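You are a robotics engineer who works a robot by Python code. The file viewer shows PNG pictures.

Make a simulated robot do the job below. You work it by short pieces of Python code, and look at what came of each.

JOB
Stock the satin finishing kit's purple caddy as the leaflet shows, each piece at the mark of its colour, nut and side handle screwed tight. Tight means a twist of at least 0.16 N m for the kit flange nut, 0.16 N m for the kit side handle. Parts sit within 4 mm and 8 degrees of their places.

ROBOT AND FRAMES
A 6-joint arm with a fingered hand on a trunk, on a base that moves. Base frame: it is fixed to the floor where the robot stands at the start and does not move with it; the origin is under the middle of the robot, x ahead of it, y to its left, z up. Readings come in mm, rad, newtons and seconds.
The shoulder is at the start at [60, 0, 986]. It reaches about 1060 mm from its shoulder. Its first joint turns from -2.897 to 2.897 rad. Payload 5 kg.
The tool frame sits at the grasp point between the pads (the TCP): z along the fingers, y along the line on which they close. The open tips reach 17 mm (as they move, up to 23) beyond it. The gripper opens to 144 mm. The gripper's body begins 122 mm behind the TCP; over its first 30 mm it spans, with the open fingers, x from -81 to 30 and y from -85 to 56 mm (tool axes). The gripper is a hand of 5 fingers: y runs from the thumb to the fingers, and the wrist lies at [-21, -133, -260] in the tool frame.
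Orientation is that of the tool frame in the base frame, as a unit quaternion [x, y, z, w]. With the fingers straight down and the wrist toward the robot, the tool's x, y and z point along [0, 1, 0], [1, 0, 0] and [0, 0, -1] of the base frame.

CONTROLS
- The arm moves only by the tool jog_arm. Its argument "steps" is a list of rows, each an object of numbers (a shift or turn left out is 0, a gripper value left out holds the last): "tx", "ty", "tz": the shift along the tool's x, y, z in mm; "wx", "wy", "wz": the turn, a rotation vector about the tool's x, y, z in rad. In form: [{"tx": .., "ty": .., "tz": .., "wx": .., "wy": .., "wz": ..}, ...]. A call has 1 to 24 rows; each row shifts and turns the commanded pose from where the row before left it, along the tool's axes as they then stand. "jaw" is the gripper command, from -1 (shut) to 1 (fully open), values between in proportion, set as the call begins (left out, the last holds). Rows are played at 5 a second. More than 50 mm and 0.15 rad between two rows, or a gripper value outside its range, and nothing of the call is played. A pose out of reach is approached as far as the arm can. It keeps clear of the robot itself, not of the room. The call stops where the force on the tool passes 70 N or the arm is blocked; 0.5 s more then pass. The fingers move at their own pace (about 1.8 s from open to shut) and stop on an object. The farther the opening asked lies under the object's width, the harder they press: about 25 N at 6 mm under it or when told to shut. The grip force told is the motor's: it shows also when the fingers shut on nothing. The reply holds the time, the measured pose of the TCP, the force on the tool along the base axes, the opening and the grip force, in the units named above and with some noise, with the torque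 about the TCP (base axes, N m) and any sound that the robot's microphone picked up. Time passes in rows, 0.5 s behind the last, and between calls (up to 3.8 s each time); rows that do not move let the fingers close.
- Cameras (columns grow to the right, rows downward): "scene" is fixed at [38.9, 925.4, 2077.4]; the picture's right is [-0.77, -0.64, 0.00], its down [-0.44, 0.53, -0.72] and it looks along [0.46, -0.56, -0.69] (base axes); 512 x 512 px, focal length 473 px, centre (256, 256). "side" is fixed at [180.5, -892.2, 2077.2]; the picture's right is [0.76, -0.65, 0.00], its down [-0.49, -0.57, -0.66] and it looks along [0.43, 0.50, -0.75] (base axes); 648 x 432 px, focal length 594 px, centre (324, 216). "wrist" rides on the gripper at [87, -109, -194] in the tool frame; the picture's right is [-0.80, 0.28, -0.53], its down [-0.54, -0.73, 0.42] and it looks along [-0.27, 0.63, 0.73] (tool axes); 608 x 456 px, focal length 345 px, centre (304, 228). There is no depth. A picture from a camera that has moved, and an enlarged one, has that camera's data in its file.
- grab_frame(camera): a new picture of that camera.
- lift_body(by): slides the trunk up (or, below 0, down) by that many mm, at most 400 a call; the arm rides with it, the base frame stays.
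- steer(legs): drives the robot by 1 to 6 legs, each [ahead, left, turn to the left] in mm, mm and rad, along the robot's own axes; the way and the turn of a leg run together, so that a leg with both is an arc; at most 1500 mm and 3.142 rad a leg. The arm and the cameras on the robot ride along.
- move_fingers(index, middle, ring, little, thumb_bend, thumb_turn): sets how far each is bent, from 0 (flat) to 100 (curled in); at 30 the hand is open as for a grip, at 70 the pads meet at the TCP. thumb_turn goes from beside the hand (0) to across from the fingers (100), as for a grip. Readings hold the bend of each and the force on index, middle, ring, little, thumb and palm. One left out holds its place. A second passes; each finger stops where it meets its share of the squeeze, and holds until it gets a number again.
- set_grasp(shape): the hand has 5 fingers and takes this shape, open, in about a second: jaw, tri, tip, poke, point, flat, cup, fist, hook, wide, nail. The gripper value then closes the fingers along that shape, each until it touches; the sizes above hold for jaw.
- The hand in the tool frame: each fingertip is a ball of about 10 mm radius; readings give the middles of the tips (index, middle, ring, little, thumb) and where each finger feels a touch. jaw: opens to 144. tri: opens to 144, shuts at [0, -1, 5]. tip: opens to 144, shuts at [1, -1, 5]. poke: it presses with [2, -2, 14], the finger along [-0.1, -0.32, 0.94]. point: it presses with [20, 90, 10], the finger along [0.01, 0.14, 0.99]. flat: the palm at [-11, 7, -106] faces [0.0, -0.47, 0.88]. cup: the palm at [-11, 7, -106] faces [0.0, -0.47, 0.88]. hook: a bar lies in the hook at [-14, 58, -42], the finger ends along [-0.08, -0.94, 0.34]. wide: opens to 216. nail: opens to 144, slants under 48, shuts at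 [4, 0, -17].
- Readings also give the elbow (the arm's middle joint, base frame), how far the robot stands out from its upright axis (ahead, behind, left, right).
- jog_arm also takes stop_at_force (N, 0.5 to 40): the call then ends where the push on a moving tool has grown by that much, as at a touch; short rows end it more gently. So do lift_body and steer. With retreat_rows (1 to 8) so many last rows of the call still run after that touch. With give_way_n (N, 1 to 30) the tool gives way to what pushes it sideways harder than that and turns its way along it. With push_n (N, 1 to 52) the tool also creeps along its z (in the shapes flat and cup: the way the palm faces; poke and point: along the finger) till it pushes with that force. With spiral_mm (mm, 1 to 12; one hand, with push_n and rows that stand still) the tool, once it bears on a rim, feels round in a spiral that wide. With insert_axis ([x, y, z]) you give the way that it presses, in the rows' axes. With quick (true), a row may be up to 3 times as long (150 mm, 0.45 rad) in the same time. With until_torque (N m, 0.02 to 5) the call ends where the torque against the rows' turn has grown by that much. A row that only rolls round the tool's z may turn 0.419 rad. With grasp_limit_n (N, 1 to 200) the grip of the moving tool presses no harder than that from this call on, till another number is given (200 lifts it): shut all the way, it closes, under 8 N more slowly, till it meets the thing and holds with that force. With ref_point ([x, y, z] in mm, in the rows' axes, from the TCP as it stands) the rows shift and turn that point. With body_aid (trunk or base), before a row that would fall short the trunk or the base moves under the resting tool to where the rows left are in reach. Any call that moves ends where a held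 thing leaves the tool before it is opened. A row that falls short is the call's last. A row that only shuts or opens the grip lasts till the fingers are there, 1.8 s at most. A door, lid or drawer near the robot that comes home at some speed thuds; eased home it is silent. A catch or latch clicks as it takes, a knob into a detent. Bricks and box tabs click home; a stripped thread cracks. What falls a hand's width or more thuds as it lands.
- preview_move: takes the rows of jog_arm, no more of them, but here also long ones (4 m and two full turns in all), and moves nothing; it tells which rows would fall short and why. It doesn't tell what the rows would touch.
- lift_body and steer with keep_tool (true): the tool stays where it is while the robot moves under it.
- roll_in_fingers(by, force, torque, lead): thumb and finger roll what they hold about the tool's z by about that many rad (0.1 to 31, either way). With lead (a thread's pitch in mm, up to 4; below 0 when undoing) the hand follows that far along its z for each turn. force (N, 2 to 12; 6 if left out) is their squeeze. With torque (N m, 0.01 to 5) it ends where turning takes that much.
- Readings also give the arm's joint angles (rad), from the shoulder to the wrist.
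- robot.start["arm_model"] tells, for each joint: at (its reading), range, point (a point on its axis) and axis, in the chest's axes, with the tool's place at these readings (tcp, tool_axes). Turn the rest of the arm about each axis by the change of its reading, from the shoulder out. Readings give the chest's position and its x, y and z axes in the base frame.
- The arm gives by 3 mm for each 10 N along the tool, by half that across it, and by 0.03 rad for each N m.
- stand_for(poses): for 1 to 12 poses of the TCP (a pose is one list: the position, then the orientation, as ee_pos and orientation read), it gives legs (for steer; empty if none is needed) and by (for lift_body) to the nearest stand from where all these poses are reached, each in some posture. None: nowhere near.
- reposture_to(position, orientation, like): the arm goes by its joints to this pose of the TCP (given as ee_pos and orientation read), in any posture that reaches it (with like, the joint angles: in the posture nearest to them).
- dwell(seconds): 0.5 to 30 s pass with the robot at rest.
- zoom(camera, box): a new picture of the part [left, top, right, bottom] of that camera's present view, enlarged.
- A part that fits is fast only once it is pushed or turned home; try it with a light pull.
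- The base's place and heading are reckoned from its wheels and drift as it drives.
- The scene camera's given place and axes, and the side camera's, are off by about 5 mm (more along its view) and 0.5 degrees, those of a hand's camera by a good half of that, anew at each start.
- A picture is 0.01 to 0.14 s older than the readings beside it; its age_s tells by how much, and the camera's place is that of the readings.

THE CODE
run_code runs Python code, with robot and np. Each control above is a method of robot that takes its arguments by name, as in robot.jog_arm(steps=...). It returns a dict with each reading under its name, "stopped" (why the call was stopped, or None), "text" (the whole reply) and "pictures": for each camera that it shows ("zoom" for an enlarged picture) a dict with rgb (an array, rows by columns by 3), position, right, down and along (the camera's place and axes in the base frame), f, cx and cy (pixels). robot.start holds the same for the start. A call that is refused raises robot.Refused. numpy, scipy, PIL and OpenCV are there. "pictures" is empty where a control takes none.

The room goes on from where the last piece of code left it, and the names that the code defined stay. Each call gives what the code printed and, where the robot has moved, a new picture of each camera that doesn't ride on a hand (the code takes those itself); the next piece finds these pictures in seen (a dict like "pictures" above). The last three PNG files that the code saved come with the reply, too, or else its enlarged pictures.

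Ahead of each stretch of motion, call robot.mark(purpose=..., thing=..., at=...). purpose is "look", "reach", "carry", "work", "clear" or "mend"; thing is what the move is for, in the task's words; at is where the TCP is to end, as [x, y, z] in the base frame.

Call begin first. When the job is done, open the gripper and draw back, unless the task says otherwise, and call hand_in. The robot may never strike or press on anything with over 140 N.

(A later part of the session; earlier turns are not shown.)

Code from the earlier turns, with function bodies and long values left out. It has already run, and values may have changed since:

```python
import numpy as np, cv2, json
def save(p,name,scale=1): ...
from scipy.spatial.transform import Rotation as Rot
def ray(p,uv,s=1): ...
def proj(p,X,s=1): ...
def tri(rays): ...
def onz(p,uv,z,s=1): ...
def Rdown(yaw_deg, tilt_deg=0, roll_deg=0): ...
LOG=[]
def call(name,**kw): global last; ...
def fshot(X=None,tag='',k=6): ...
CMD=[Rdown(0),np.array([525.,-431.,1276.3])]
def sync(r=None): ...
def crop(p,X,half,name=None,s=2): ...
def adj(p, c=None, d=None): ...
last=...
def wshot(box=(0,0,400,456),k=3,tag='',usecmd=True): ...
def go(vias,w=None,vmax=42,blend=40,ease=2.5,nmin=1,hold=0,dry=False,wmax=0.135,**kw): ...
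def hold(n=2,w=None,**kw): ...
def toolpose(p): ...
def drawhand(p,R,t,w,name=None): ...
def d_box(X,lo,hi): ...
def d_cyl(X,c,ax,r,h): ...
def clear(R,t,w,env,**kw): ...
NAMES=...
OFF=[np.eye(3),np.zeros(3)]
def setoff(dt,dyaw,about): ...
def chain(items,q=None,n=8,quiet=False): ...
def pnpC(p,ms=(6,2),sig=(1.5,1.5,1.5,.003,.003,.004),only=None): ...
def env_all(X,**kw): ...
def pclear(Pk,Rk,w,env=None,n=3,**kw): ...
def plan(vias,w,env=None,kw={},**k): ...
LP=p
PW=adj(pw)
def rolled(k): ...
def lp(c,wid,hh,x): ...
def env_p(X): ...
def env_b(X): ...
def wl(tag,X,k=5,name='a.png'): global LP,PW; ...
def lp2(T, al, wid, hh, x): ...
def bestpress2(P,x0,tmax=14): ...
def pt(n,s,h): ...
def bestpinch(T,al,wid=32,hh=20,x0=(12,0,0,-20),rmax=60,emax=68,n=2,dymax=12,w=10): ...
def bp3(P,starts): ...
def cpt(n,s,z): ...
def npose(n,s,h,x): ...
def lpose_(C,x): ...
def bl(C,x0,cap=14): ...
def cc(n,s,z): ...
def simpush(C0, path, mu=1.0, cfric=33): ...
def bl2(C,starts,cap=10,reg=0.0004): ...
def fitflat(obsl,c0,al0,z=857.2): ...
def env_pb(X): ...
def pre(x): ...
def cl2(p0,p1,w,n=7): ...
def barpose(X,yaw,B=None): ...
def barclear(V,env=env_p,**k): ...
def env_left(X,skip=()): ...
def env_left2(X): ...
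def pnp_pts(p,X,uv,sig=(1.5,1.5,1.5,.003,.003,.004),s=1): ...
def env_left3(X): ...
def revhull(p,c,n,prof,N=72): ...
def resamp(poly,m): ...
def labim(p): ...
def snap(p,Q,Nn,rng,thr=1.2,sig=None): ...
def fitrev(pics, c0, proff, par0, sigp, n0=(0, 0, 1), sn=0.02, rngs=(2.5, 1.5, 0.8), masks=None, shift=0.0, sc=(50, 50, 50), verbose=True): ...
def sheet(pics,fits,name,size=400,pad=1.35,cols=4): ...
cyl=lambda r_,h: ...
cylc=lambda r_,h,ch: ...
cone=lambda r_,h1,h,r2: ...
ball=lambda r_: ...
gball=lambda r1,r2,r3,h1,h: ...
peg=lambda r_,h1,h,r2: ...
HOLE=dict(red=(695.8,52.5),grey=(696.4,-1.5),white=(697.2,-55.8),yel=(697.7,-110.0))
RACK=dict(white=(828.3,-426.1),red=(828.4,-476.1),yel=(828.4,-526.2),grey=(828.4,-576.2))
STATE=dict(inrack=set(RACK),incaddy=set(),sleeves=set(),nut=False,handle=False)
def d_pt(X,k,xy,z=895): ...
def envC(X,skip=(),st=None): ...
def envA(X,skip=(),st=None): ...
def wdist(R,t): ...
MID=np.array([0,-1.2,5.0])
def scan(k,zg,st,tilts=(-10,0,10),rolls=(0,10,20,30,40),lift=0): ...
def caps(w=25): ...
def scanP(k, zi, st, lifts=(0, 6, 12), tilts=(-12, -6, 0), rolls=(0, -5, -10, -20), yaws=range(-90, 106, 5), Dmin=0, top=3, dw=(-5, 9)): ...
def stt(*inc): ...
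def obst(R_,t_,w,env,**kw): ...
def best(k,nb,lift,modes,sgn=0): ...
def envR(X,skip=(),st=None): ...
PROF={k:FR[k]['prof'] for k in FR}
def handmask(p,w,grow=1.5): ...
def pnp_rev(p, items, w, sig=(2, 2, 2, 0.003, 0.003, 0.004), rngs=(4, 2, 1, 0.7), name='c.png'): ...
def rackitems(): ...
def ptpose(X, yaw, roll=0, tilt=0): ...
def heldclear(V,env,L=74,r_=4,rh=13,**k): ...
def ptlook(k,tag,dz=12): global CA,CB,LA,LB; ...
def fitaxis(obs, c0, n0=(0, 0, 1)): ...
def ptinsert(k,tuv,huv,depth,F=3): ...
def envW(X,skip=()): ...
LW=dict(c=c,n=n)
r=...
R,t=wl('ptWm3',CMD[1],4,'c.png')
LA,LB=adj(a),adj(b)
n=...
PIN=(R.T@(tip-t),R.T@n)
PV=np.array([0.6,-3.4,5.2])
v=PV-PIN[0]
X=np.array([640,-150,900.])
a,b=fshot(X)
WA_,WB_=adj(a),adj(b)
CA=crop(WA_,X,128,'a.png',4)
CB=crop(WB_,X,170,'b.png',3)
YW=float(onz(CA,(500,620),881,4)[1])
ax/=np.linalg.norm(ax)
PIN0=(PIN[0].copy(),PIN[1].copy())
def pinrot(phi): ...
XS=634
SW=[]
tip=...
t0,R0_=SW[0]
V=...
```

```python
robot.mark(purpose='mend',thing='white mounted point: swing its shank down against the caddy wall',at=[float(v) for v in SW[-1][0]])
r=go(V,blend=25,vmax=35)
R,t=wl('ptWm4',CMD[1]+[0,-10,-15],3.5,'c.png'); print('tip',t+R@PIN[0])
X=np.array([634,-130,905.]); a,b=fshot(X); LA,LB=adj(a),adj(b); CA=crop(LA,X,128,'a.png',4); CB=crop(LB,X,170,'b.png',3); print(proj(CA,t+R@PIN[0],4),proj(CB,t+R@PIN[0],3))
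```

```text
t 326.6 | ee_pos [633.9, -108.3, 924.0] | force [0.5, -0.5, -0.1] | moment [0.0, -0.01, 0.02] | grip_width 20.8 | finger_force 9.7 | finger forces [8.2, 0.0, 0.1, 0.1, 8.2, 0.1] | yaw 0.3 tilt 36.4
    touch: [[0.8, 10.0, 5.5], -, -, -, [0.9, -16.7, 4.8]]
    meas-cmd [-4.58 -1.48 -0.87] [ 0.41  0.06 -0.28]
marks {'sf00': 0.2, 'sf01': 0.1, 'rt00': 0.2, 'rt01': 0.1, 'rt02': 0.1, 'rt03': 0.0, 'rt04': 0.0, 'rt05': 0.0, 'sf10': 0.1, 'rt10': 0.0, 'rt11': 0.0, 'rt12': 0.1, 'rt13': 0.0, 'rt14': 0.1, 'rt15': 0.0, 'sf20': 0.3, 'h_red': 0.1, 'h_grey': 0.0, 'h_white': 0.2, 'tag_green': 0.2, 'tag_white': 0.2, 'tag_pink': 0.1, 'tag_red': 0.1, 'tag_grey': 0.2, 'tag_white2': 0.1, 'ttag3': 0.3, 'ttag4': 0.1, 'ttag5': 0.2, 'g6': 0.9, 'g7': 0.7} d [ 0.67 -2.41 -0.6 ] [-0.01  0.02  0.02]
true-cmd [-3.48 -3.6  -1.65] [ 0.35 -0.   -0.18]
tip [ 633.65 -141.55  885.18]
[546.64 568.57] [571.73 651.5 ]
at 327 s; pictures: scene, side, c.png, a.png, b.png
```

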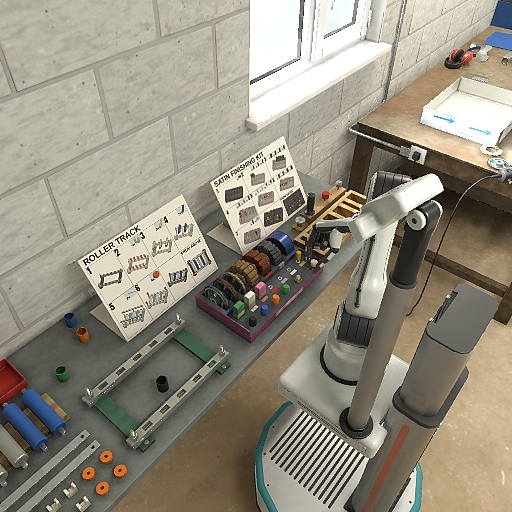

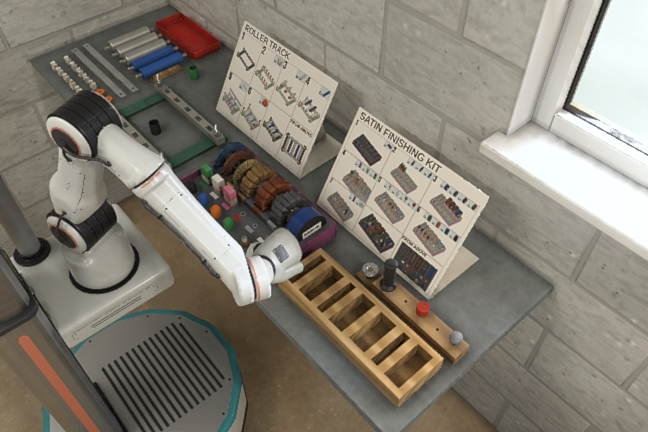

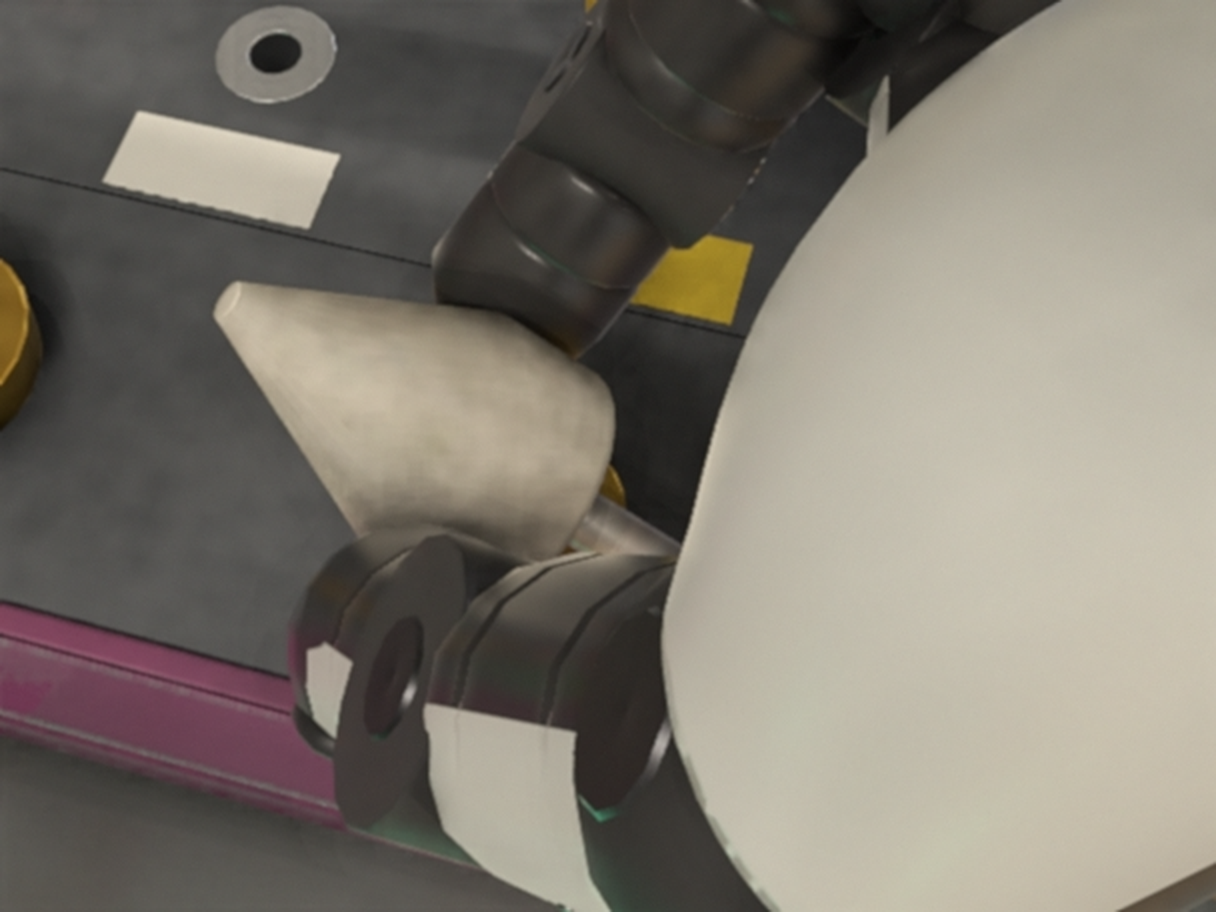

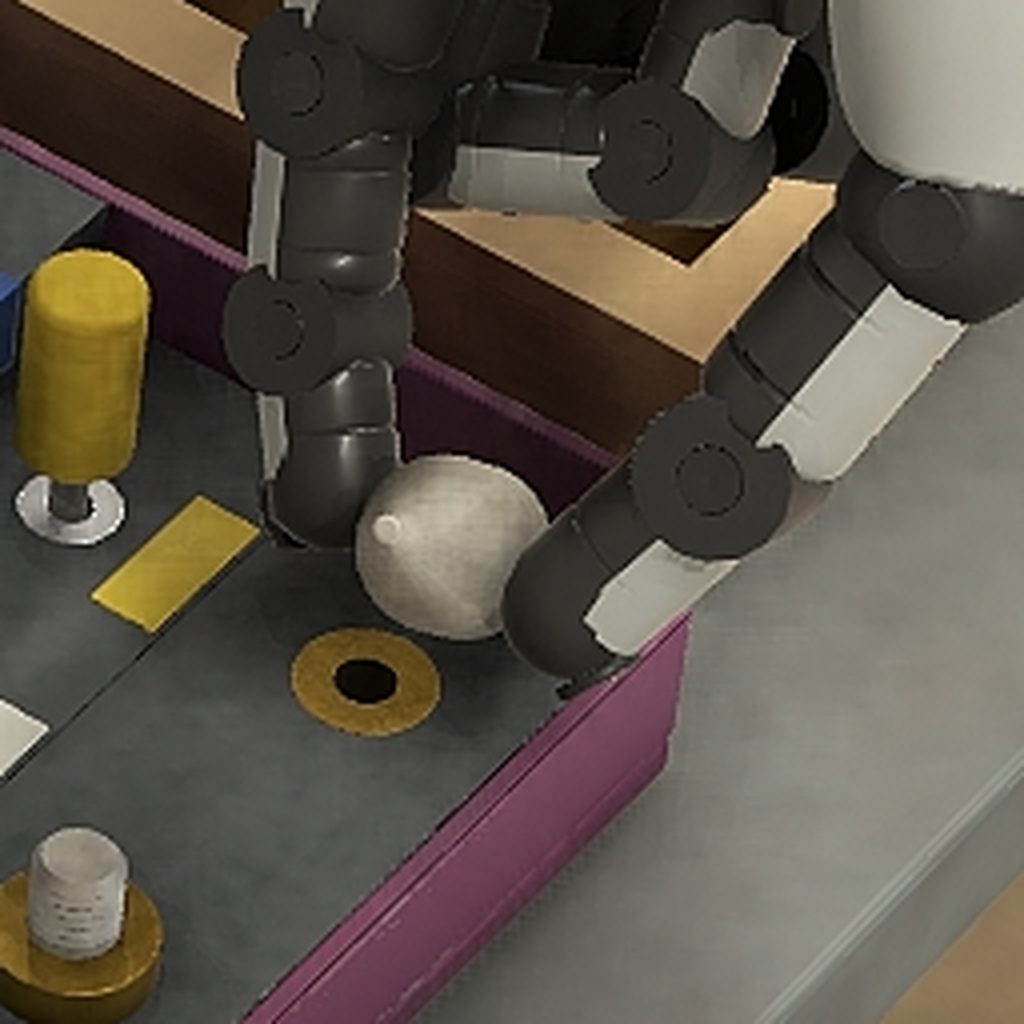

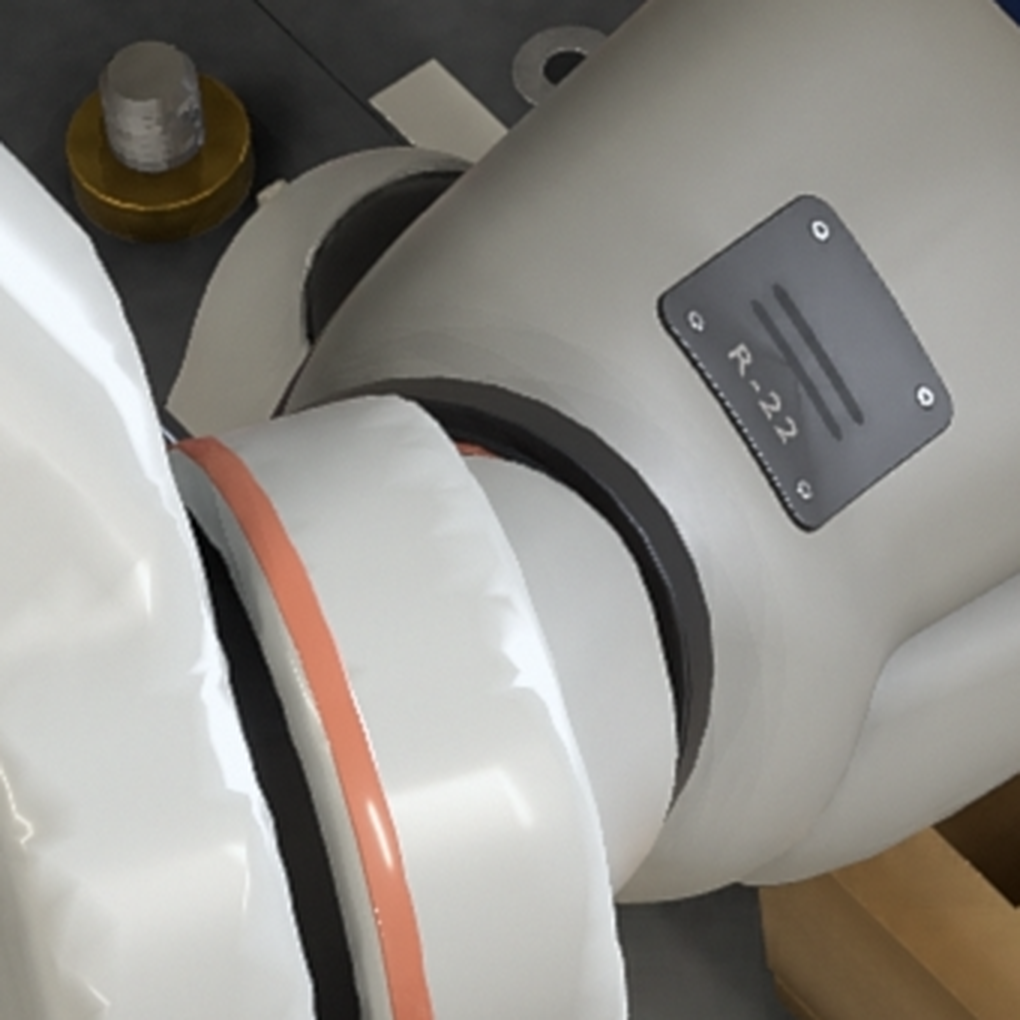

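```python
top=t+R@(PIN[0]+75.8*PIN[1]); print(proj(PW,top,2),proj(CA,top,4),tri([ray(PW,(228,300),2),ray(CA,(387,530),4)])[0]-top)
CMD[0],CMD[1]=R,t
VS=[(t_+[-2,0,2.0],R_) for t_,R_ in SW]
r=go(VS,vmax=4,wmax=0.07,blend=2,ease=1,stop_at_force=6); print(r['stopped'])
R,t=wl('ptWm5',CMD[1]+[0,0,-15],3.5,'c.png')
X=np.array([634,-145,920.]); a,b=fshot(X); LA,LB=adj(a),adj(b); CA=crop(LA,X,128,'a.png',4); CB=crop(LB,X,170,'b.png',3)
f,nn=pinrot(82.5); print('expected tip',t+R@f,proj(CA,t+R@f,4),proj(PW,t+R@f,2),'cone',proj(CA,t+R@(f+75.8*nn),4),proj(PW,t+R@(f+75.8*nn),2))
```

```text
[237.69 303.47] [391.72 525.87] [ 0.14  1.04 -0.07]
t 329.5 | ee_pos [635.5, -141.0, 944.6] | force [0.2, 0.2, -0.3] | moment [-0.02, 0.0, 0.0] | grip_width 1.6 | finger_force 0.0 | finger forces [0.1, 0.1, 0.0, 0.1, 0.0, 0.0] | yaw 0.5 tilt 1.2
    stopped in row 11: the held thing left the tool; the commanded pose is now the measured one
    cmd [ 634.4  -144.34  944.6 ]
stopped in row 11: the held thing left the tool; the commanded pose is now the measured one
marks {'sf00': 0.1, 'sf01': 0.1, 'sf02': 0.1, 'sf10': 0.1, 'sf11': 0.1, 'h_red': 0.0, 'h_grey': 0.0, 'h_white': 0.1, 'tag_red': 0.1, 'tag_grey': 0.0, 'tag_white2': 0.1, 'tag_yel': 0.1, 'ttag4': 0.1, 'ttag5': 0.2} d [ 0.28 -0.82 -0.09] [-0.05  0.02  0.06]
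true-cmd [ 1.43 -0.35  0.5 ] [-0.12 -0.02  0.1 ]
expected tip [ 631.36 -140.42  893.56] [493.18 666.77] [416.3  547.44] cone [536.09 278.06] [794.18 328.34]
at 330 s; pictures: scene, side, c.png, a.png, b.png
```

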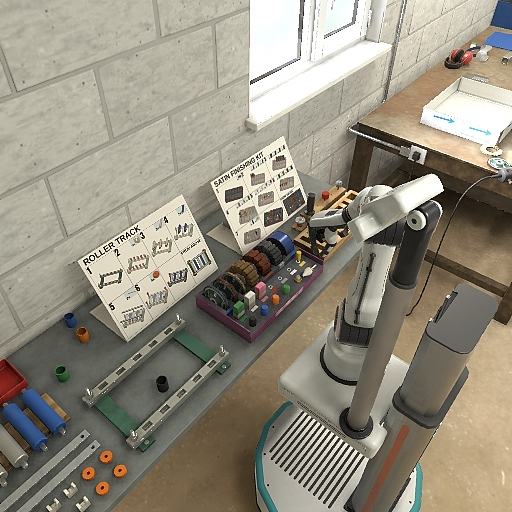

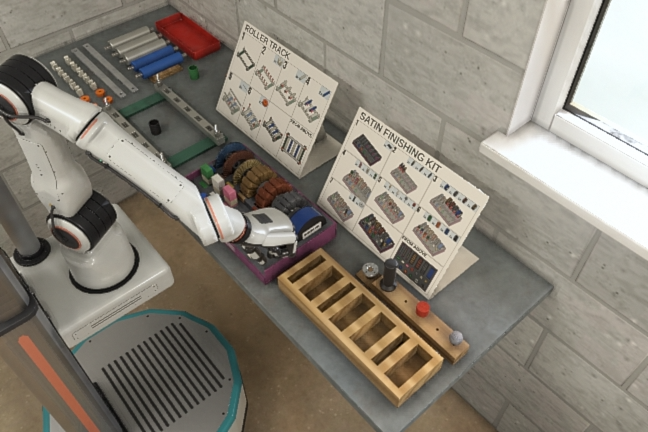

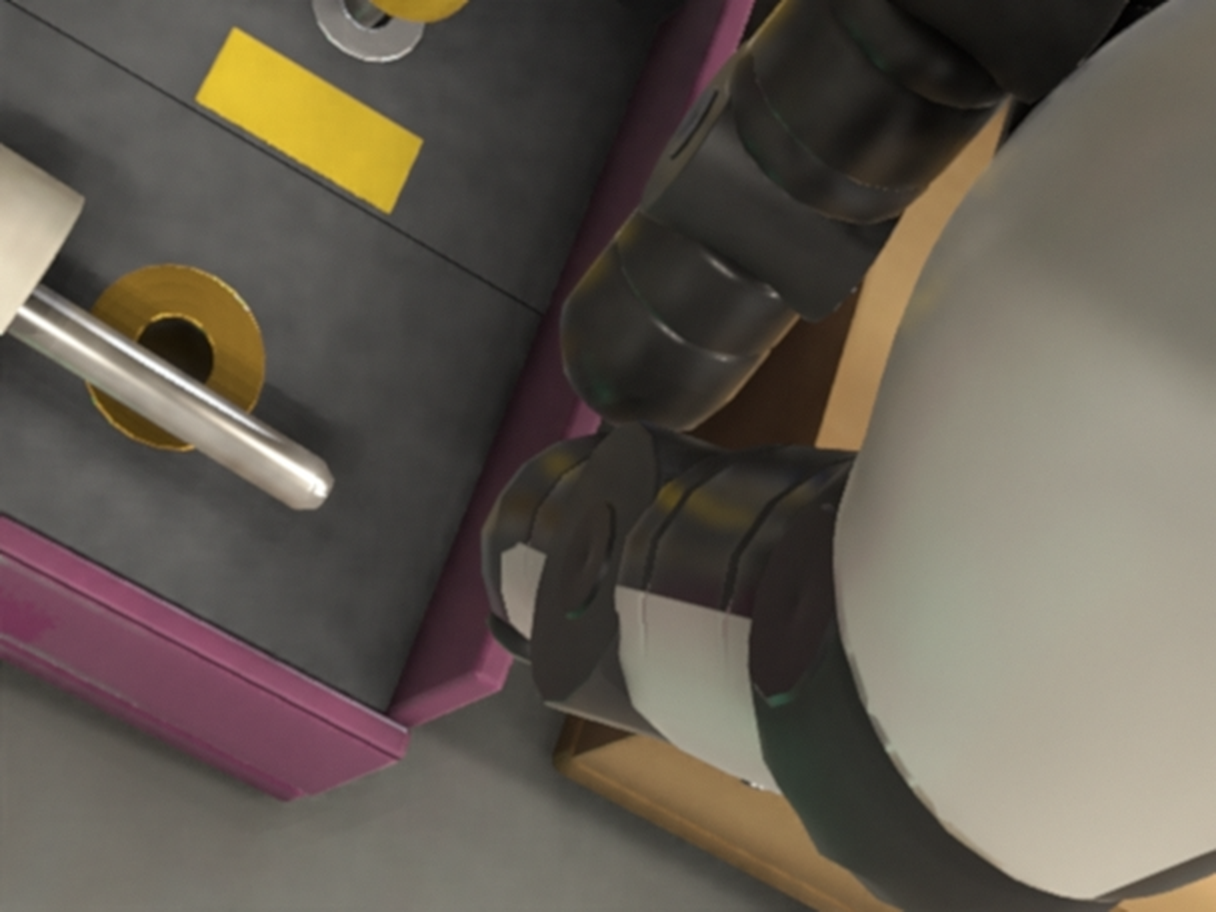

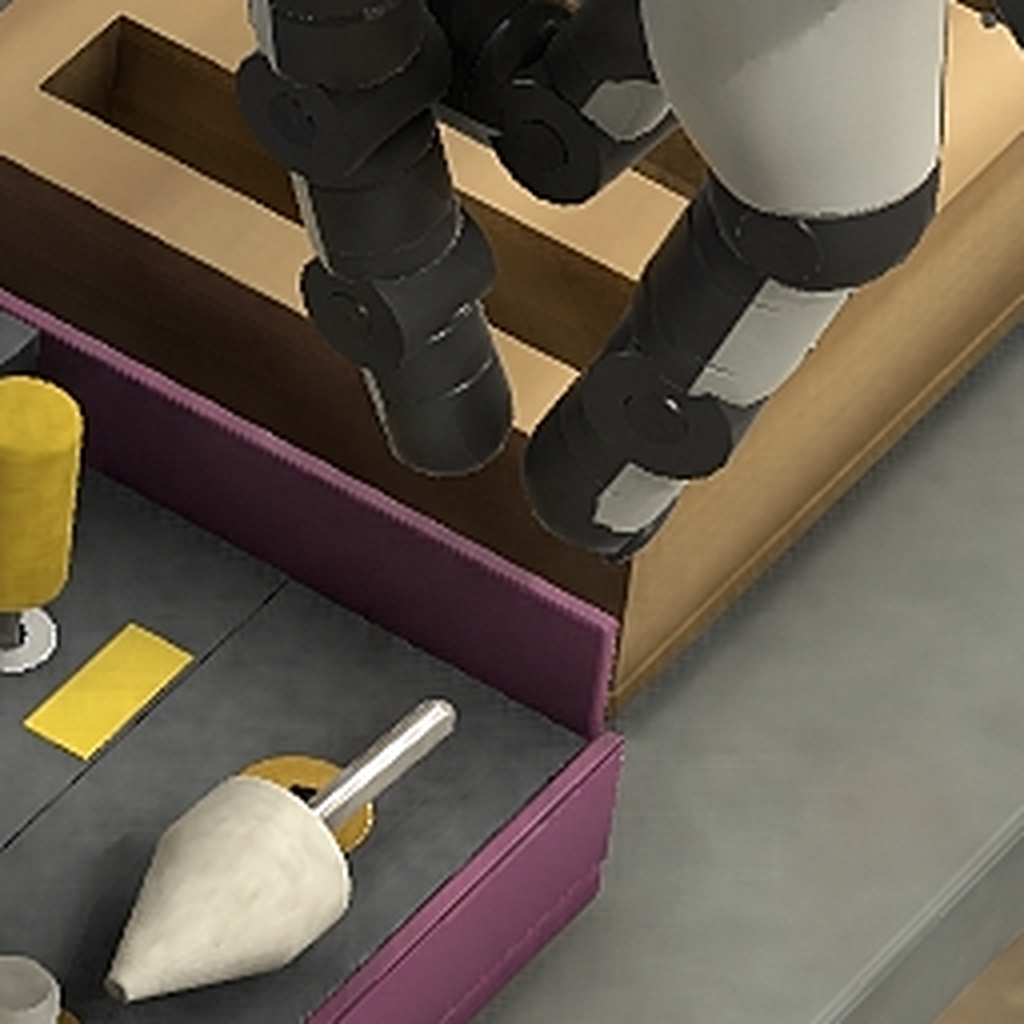

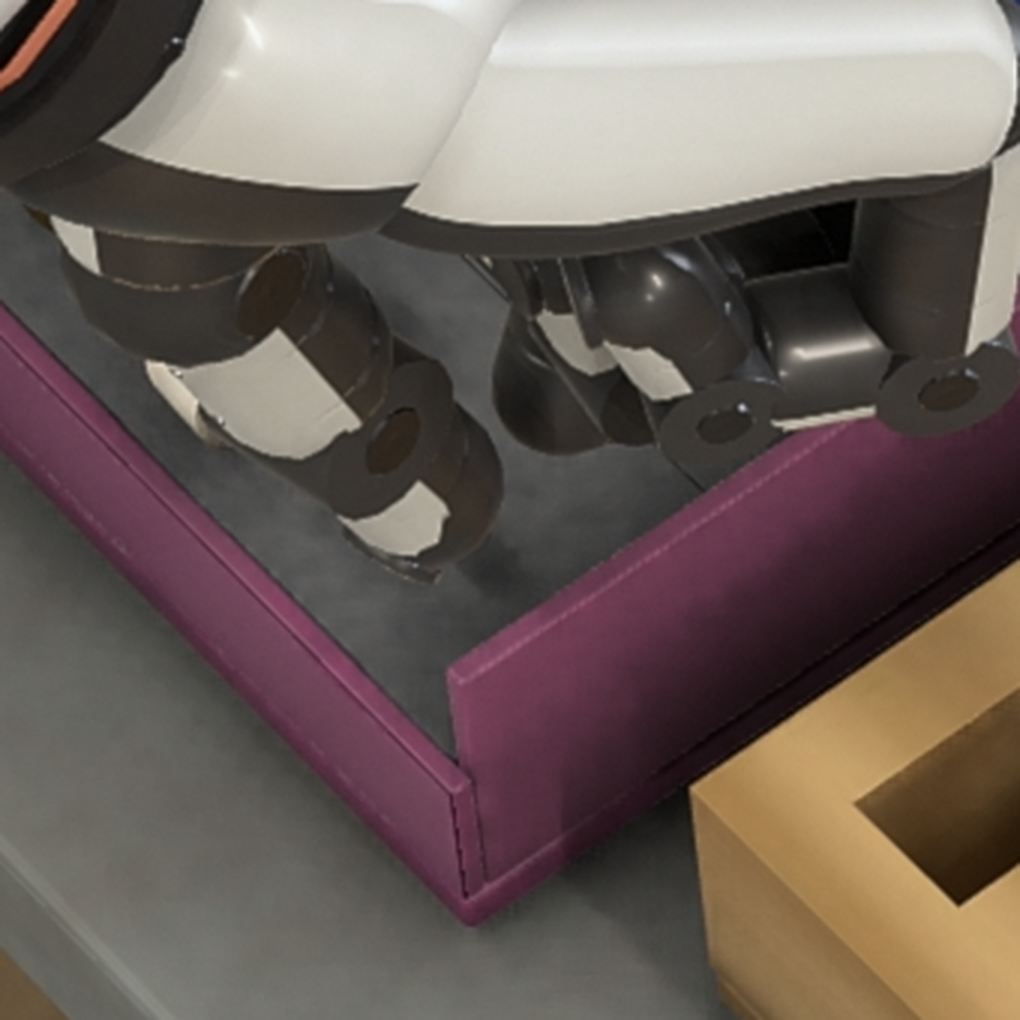

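```python
CMD[0],CMD[1]=R,t
tip,e=tri([ray(PW,(322,489),2),ray(CA,(446,710),4)]); print(tip,e)
top=onz(CA,(119,991),894,4); print(top)
n=(top-tip)/np.linalg.norm(top-tip)
PW2=adj(LP); X=tip+45*n; PWc=crop(PW2,X,230)
FW=fitrev([PWc,LA],tip+38*n,lambda:PROF['white'],(),(),n0=n,sn=0.05,rngs=(2,1,0.7)); sheet([PWc,LA],[FW],'a.png',500,pad=2.6,cols=2)
c,n=FW['c'],FW['n']; print('tip by fit',c-38*n)
dwell0=None
print([onz(CA,uv,884.5,4).round(1) for uv in((612,738),(310,1020))],[onz(PW,uv,884.5,2).round(1) for uv in((388,716),(5,520))], tri([ray(CA,(607,737),4),ray(PW,(408,737),2)]))
```

```text
[ 631.19 -127.45  894.68] [np.float64(0.20025902501287138), np.float64(0.20025902501263318)]
[634.24 -50.15 894.  ]
c [633.05 -87.81 893.89] n [0.03 1.   0.02] par [] shifts  pts [60, 60] med 0.049232396309293665
tip by fit [ 631.95 -125.79  893.09]
[array([ 614. , -147.7,  884.5]), array([614.6, -71.3, 884.5])] [array([ 616.6, -147.8,  884.5]), array([615.5, -99.8, 884.5])] (array([ 617.79, -153.08,  878.18]), [np.float64(0.0556335187622023), np.float64(0.055633518762363436)])
at 330 s; pictures: a.png
```

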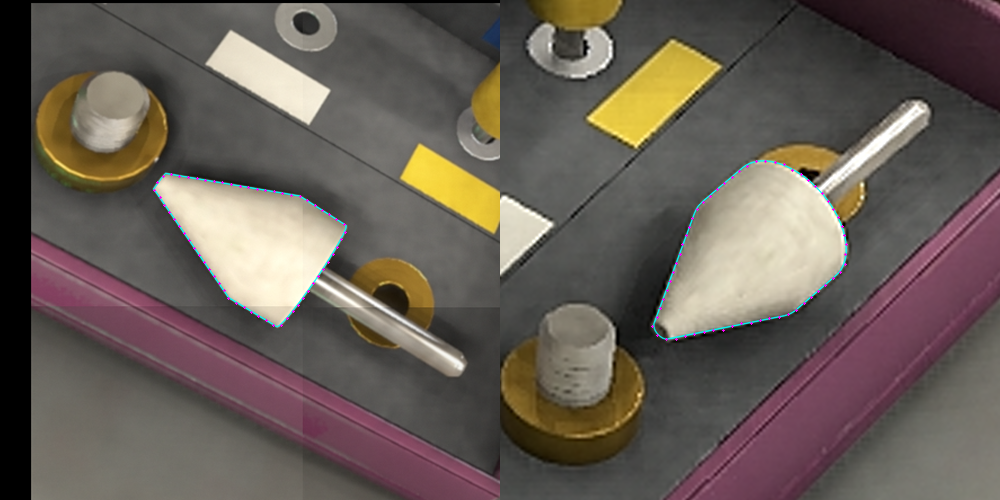

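```python
a,b=fshot(c); LA=adj(a)
F2=fitrev([LA],c,lambda:PROF['white'],(),(),n0=n,sn=0.01,rngs=(2,1,0.7),sc=(2,2,0.1))
n=np.array([n[0],n[1],0]); n/=np.linalg.norm(n); c=np.array([c[0],c[1],893.9]); LW=dict(c=c,n=n)
_envC0=envC
def envC(X,skip=(),st=None):
    d=_envC0(X,skip,st); d['front']=d_box(X,(612,-158,850),(619,256,881.5)); st=st or STATE
    if 'stud' not in skip and not st['nut']: d['stud']=np.minimum(d_cyl(X,(641.8,-33,892),(0,0,1),7,24),d_cyl(X,(641.8,-33,885),(0,0,1),13,9))
    return d
yawW=np.degrees(np.arctan2(n[1],n[0]))-90; print(yawW)
for roll in(-55,-60,-65,-70,-75):
    R_=Rdown(yawW,0,roll); t_=c+n*6-R_@MID; o=obst(R_,t_,34,envA); ks=sorted(o,key=o.get)[:3]
    print('pick',roll,[(k_,round(o[k_],1)) for k_ in ks],(t_+R_@[-21,-133,-260]).round(),'cam',(t_+R_@[90,-115,-202]).round())
    for lift in(0,9):
        out=[]
        for yaw in range(-110,-59,5):
            R2_=Rdown(yaw,0,roll+90); t2_=np.r_[HOLE['white'],901+lift]-R2_@MID
            for nm,w in(('both',31),('thumb',(21,35))):
                cc=clear(R2_,t2_,w,envC,skip=('white',)); out.append((round(float(cc[0]),1),yaw,nm,cc[1],NAMES[cc[2]]))
        out.sort(reverse=True); print('    place lift',lift,out[:2],[o for o in out if o[2]=='both'][0])
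```

```text
c [633.09 -87.82 893.89] n [0.03 1.   0.02] par [] shifts  pts [60] med 0.0266367437196486
-1.6645761226462952
pick -55 [('low', 2.4), ('front', 3.0), ('stud', 15.4)] [ 507.  127. 1063.] cam [526. 143. 939.]
    place lift 0 [(2.7, -95, 'thumb', 'pt_yel', 'idx1'), (2.2, -100, 'thumb', 'top', 'th0')] (1.4, -100, 'both', 'pt_yel', 'idx0')
    place lift 9 [(2.8, -95, 'thumb', 'pt_yel', 'idx1'), (2.5, -100, 'thumb', 'top', 'th0')] (1.4, -100, 'both', 'pt_yel', 'idx0')
pick -60 [('low', 2.6), ('front', 3.0), ('stud', 11.7)] [ 508.  141. 1045.] cam [526. 146. 919.]
    place lift 0 [(2.7, -100, 'thumb', 'top', 'th0'), (1.4, -95, 'thumb', 'pt_yel', 'idx1')] (0.7, -105, 'both', 'top', 'th0')
    place lift 9 [(2.8, -100, 'thumb', 'top', 'th0'), (1.9, -95, 'thumb', 'pt_yel', 'idx1')] (0.8, -105, 'both', 'top', 'th0')
pick -65 [('low', 2.7), ('front', 2.9), ('stud', 7.9)] [ 508.  153. 1025.] cam [526. 147. 900.]
    place lift 0 [(2.7, -100, 'thumb', 'pt_yel', 'idx1'), (1.2, -105, 'both', 'top', 'th0')] (1.2, -105, 'both', 'top', 'th0')
    place lift 9 [(3.3, -100, 'thumb', 'top', 'th0'), (1.2, -105, 'both', 'top', 'th0')] (1.2, -105, 'both', 'top', 'th0')
pick -70 [('peg_green', -1.9), ('low', 2.7), ('front', 2.9)] [ 509.  164. 1004.] cam [526. 147. 880.]
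    place lift 0 [(1.4, -105, 'both', 'pt_yel', 'idx1'), (1.0, -100, 'thumb', 'pt_yel', 'idx1')] (1.4, -105, 'both', 'pt_yel', 'idx1')
    place lift 9 [(2.3, -100, 'thumb', 'pt_yel', 'idx1'), (1.6, -105, 'both', 'pt_yel', 'idx0')] (1.6, -105, 'both', 'pt_yel', 'idx0')
pick -75 [('peg_green', -12.6), ('bench', -11.5), ('stud', 0.4)] [509. 172. 983.] cam [526. 145. 861.]
    place lift 0 [(1.0, -105, 'thumb', 'top', 'th0'), (-0.5, -100, 'thumb', 'pt_yel', 'idx1')] (-0.5, -105, 'both', 'pt_yel', 'idx1')
    place lift 9 [(2.0, -105, 'thumb', 'top', 'th0'), (1.7, -70, 'thumb', 'pt_yel', 'idx1')] (0.5, -105, 'both', 'pt_yel', 'idx1')
at 330 s; pictures: 1220_zoom.png, 1221_zoom.png
```

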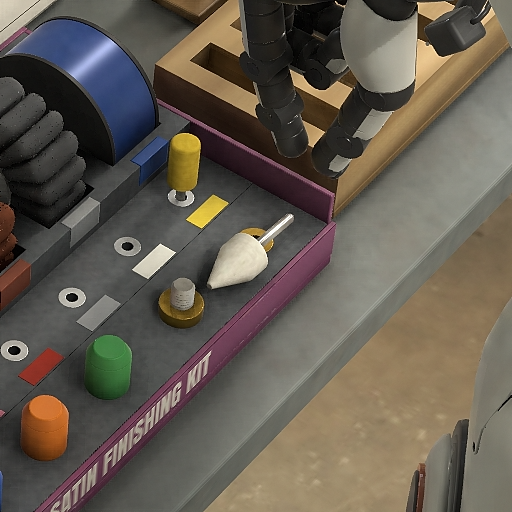

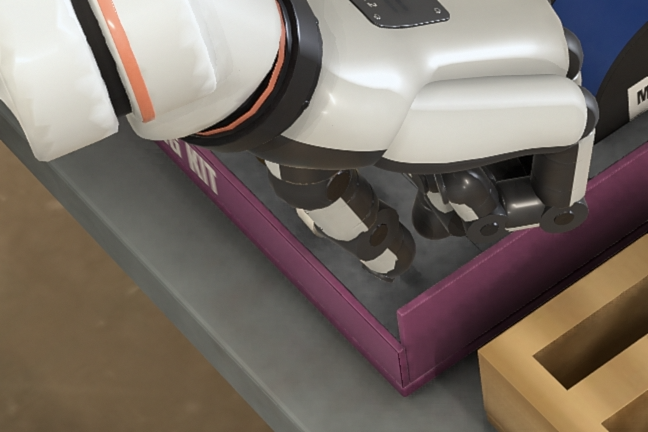

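```python
R1=Rdown(yawW,0,-62); t1=c+n*6-R1@MID
R2p=Rdown(-98,0,28); t2p=np.r_[HOLE['white'],911]-R2p@MID
POS=dict(pickW=(t1,R1),pickW_up=(t1+[0,0,70],R1),placeW=(t2p,R2p),placeW_up=(t2p+[0,0,60],R2p),
 pickG=(np.r_[RACK['grey'],914],Rdown(-55,0,-8)),placeG=(np.r_[HOLE['grey'],920],Rdown(-70,0,-8)),pickR=(np.r_[RACK['red'],917],Rdown(-10)),placeR=(np.r_[HOLE['red'],927],Rdown(49)),now=(CMD[1],CMD[0]))
res=[]
for bx in range(120,290,20):
    for by in range(-260,140,20):
        sh=np.array([bx+60,by,1066.]); D={k:np.linalg.norm(t_+R_@[-21,-133,-260]-sh) for k,(t_,R_) in POS.items()}
        D2=[v for k,v in D.items() if k!='now']
        res.append((round(min(min(D2)-345,755-max(D2))),round(np.hypot(bx-272,by-134)),bx,by,round(D['now'])))
for m in(10,25,40,60):
    print(m,sorted([r_ for r_ in res if r_[0]>=m],key=lambda r_:r_[1])[:3])
print([ (n_,kw) for n_,kw,_ in LOG if n_ in('steer','lift_body')])
```

```text
10 [(16, 216, 120, -20, 383), (16, 218, 140, -40, 358), (10, 224, 160, -60, 334)]
25 [(28, 231, 120, -40, 375), (27, 235, 140, -60, 351), (39, 246, 120, -60, 369)]
40 [(50, 262, 120, -80, 363), (50, 269, 140, -100, 341), (48, 278, 160, -120, 319)]
60 [(61, 279, 120, -100, 358), (63, 286, 140, -120, 337), (71, 296, 120, -120, 355)]
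[('steer', {'legs': [[210, -40, 0]]}), ('lift_body', {'by': 80}), ('steer', {'legs': [[62, 171, 0]], 'keep_tool': True})]
at 330 s; pictures: none, as the robot has not moved
```

```python
robot.mark(purpose='mend',thing='white mounted point: step back so the arm can lean over it',at=[float(v) for v in CMD[1]])
r=call('steer',legs=[[-140,-185,0]],keep_tool=True); print(r['stopped'],r['robot x, y, heading'],r['joint angles'])
sync(r); STAND=2
p=wshot((0,0,400,440),3,'C0',usecmd=False); ok=pnpC(p,ms=(14,6,2),sig=(6,6,2,.004,.004,.012)); R,t=toolpose(p); print('true-read',t-CMD[1],np.degrees(Rot.from_matrix(R@CMD[0].T).as_rotvec())); save(adj(p),'a.png')
```

```text
t 334.6 | ee_pos [634.3, -139.7, 944.6] | force [-0.1, 0.8, 0.5] | moment [-0.03, 0.02, 0.02] | grip_width 0.0 | finger_force 10.2 | finger forces [0.1, 0.0, 0.0, 0.1, 0.0, 0.0] | yaw 0.5 tilt 1.2
None [131.3, -46.4, 0.002] [0.37, -0.162, 0.0, 2.384, 0.559, 0.456, -1.049]
marks {'sf00': 0.0, 'sf01': 0.1, 'sf02': 0.0, 'sf10': 0.1, 'sf11': 0.0, 'h_red': 0.1, 'h_grey': 0.0, 'h_white': 0.1, 'tag_red': 0.0, 'tag_grey': 0.3, 'tag_white2': 0.1, 'tag_yel': 0.1, 'ttag4': 0.1, 'ttag5': 0.3} d [ 1.49 -0.01  0.32] [-0.01  0.02  0.05]
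true-read [1.97 1.23 0.38] [-0.11 -0.08  0.09]
at 335 s; pictures: scene, side, a.png
```

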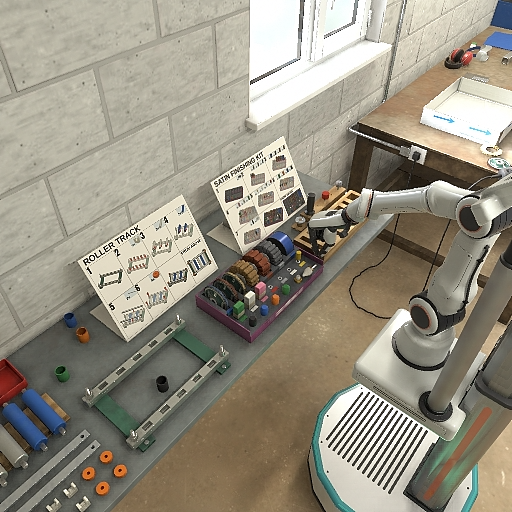

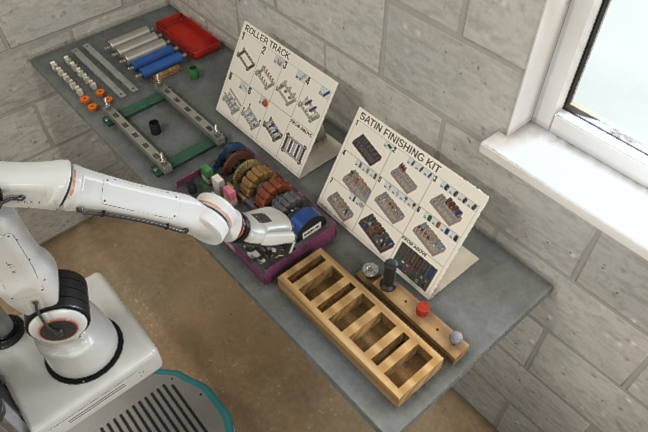

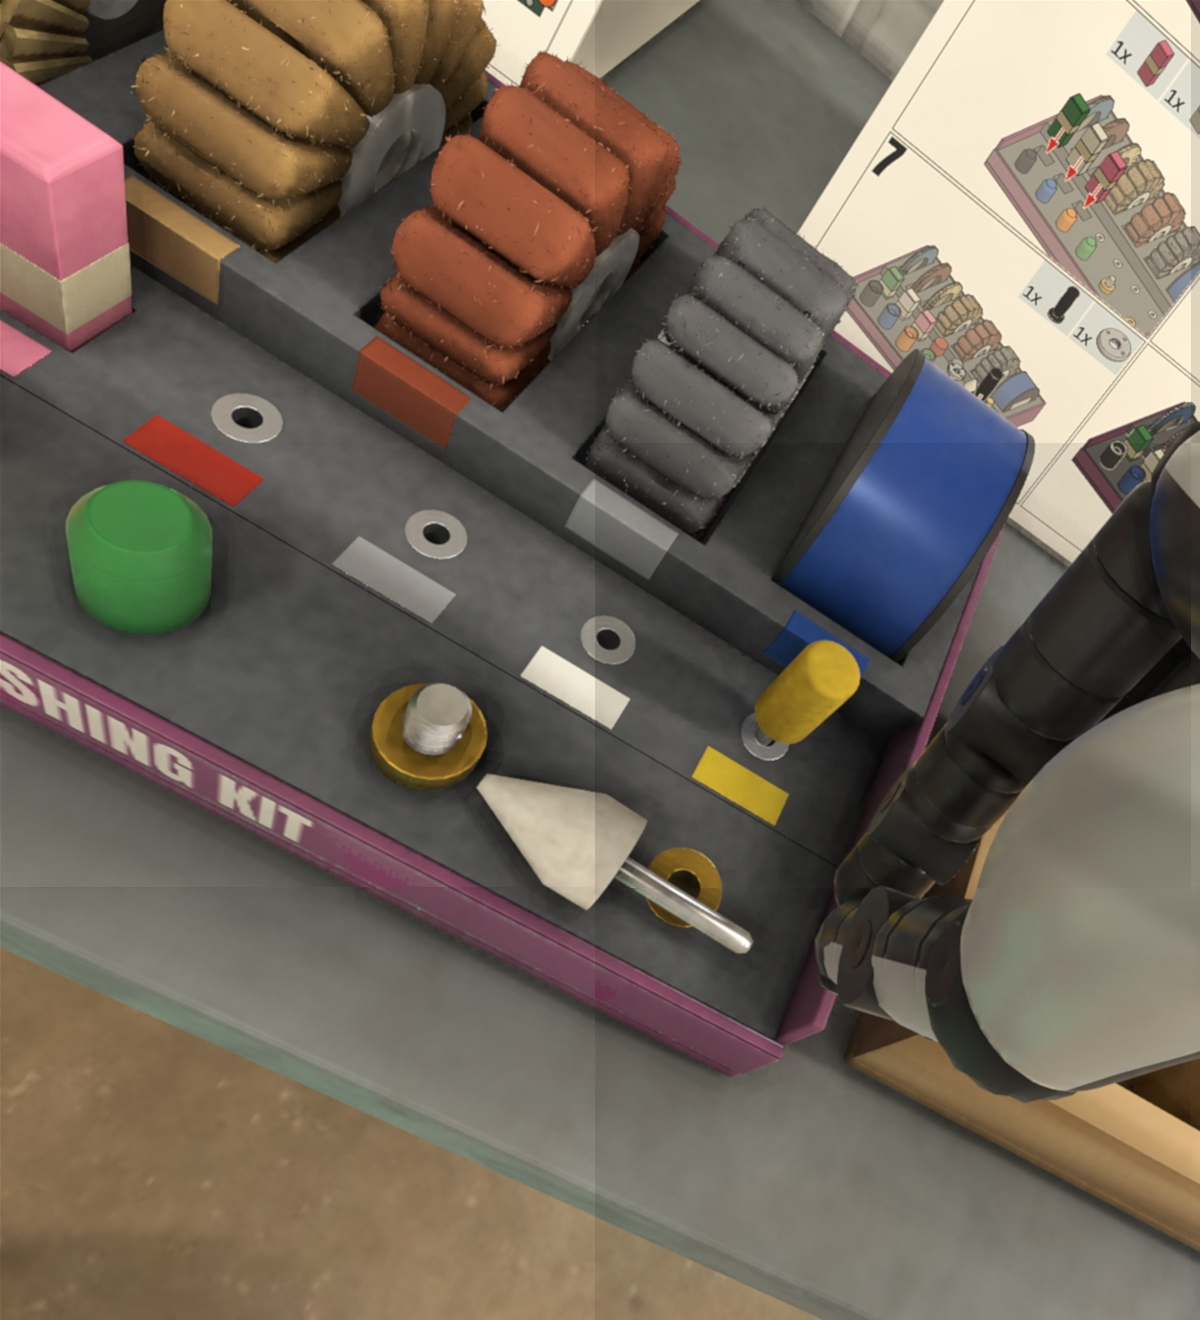

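```python
setoff([1.0,1.2,0],0.03,t); CMD[0],CMD[1]=R,t
CH=OFF[0]@np.array(last['chest position'])+OFF[1]; SH=CH+[60,0,0]; print(SH)
V=[((640,-115,965),Rdown(0,0,-25)),((634,-86,955),Rdown(yawW,0,-56)),(t1+[0,0,28],R1)]
plan(V,36,envW,blend=15,vmax=30); chain(V+[(t1,R1)]); rows,Pk,Rk=go(V,dry=True,blend=15,vmax=30)
tq,Rq=t2p+[0,0,20],R2p
V2=[(t1+[0,0,50],R1),((660,-80,985),Rdown(-25,0,-40)),((690,-60,995),Rdown(-60,0,-10)),((695,-56,985),Rdown(-90,0,20)),(tq,Rq),(t2p,R2p)]
chain(V+[(t1,R1)]+V2);
```

```text
[ 190.92  -49.85 1065.9 ]
clear [24, 26, 26, 26, 26, 27, 26, 26, 27, 27, 22, 16] min 16.2 lying th0
[ 640 -115  965] [-0.08 -0.22  2.42 -1.14  0.55  0.6 ] err 0.0 0.0 minbend 0.33
[634 -86 955] [-0.5   0.1   2.37 -1.78  1.28  0.84] err 0.0 0.0 minbend 0.64
[635. -77. 924.] [-0.55  0.26  2.34 -1.87  1.39  0.9 ] err 0.0 0.0 minbend 1.29
[635. -77. 896.] [-0.55  0.34  2.34 -1.89  1.39  0.99] err 0.0 0.0 minbend 1.39
11 rows; every row is in reach
fingertips at the last pose, as now bent (base frame): [[640.0, -79.0, 919.0], [632.0, -7.0, 973.0], [629.0, -10.0, 999.0], [627.0, -11.0, 1018.0], [624.0, -78.0, 922.0]]
[ 640 -115  965] [-0.08 -0.22  2.42 -1.14  0.55  0.6 ] err 0.0 0.0 minbend 0.33
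[634 -86 955] [-0.5   0.1   2.37 -1.78  1.28  0.84] err 0.0 0.0 minbend 0.64
[635. -77. 924.] [-0.55  0.26  2.34 -1.87  1.39  0.9 ] err 0.0 0.0 minbend 1.29
[635. -77. 896.] [-0.55  0.34  2.34 -1.89  1.39  0.99] err 0.0 0.0 minbend 1.39
[635. -77. 946.] [-0.55  0.2   2.34 -1.85  1.4   0.84] err 0.0 0.0 minbend 1.39
[660 -80 985] [-0.38  0.14  2.06 -1.43  1.37  0.74] err 0.0 0.0 minbend 1.37
[690 -60 995] [-0.25  0.14  1.92 -1.13  1.38  1.18] err 0.0 0.0 minbend 1.38
[695 -56 985] [-0.31  0.04  2.12 -1.19  1.26  2.11] err 0.0 0.0 minbend 1.26
[695. -57. 935.] [-0.36  0.13  2.2  -1.31  1.21  2.53] err 0.0 0.0 minbend 1.21
[695. -57. 915.] [-0.36  0.17  2.21 -1.32  1.17  2.6 ] err 0.0 0.0 minbend 1.17
at 335 s; pictures: scene, side
```

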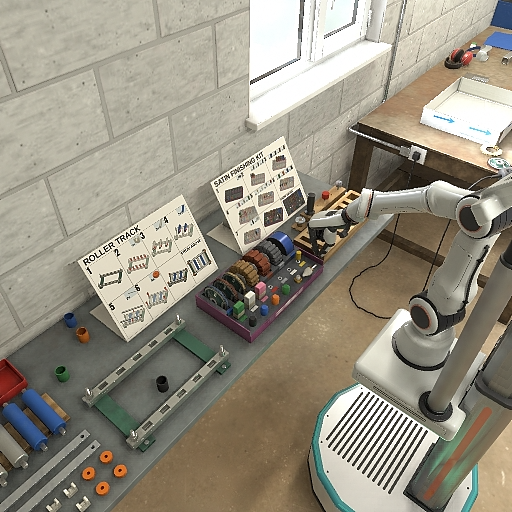

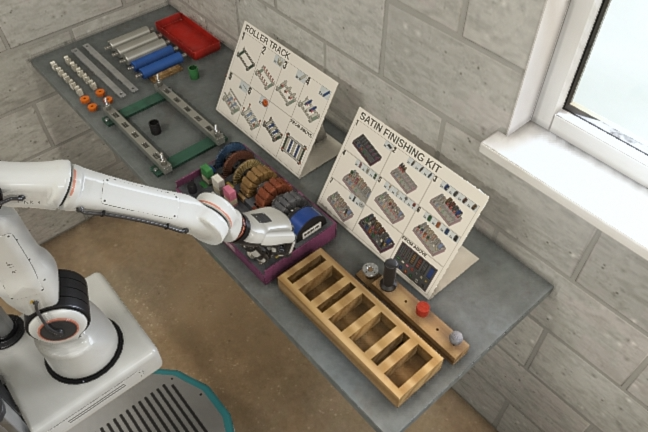

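```python
robot.mark(purpose='mend',thing='white mounted point, lying on the caddy deck',at=[float(v) for v in t1])
r=go(V,w=38,blend=15,vmax=30,wmax=0.12)
R,t=wl('ptWn',c+n*5+[0,0,10],3.5,'c.png')
a,b=fshot(c+[0,0,10]); LA,LB=adj(a),adj(b); drawhand(LA,R,t,38,'a.png'); drawhand(LB,R,t,38,'b.png')
```

```text
t 338.5 | ee_pos [631.6, -75.0, 925.9] | force [0.4, 0.6, -0.1] | moment [0.01, -0.02, -0.03] | grip_width 39.7 | finger_force 0.0 | finger forces [0.1, 0.0, 0.0, 0.1, 0.1, 0.0] | yaw -1.7 tilt 61.9
    meas-cmd [-3.04  0.3   1.65] [ 0.09  0.01 -0.06]
few marks []
true-cmd [-1.75 -0.35  1.66] [0.09 0.03 0.01]
at 338 s; pictures: scene, side, c.png, a.png, b.png
```

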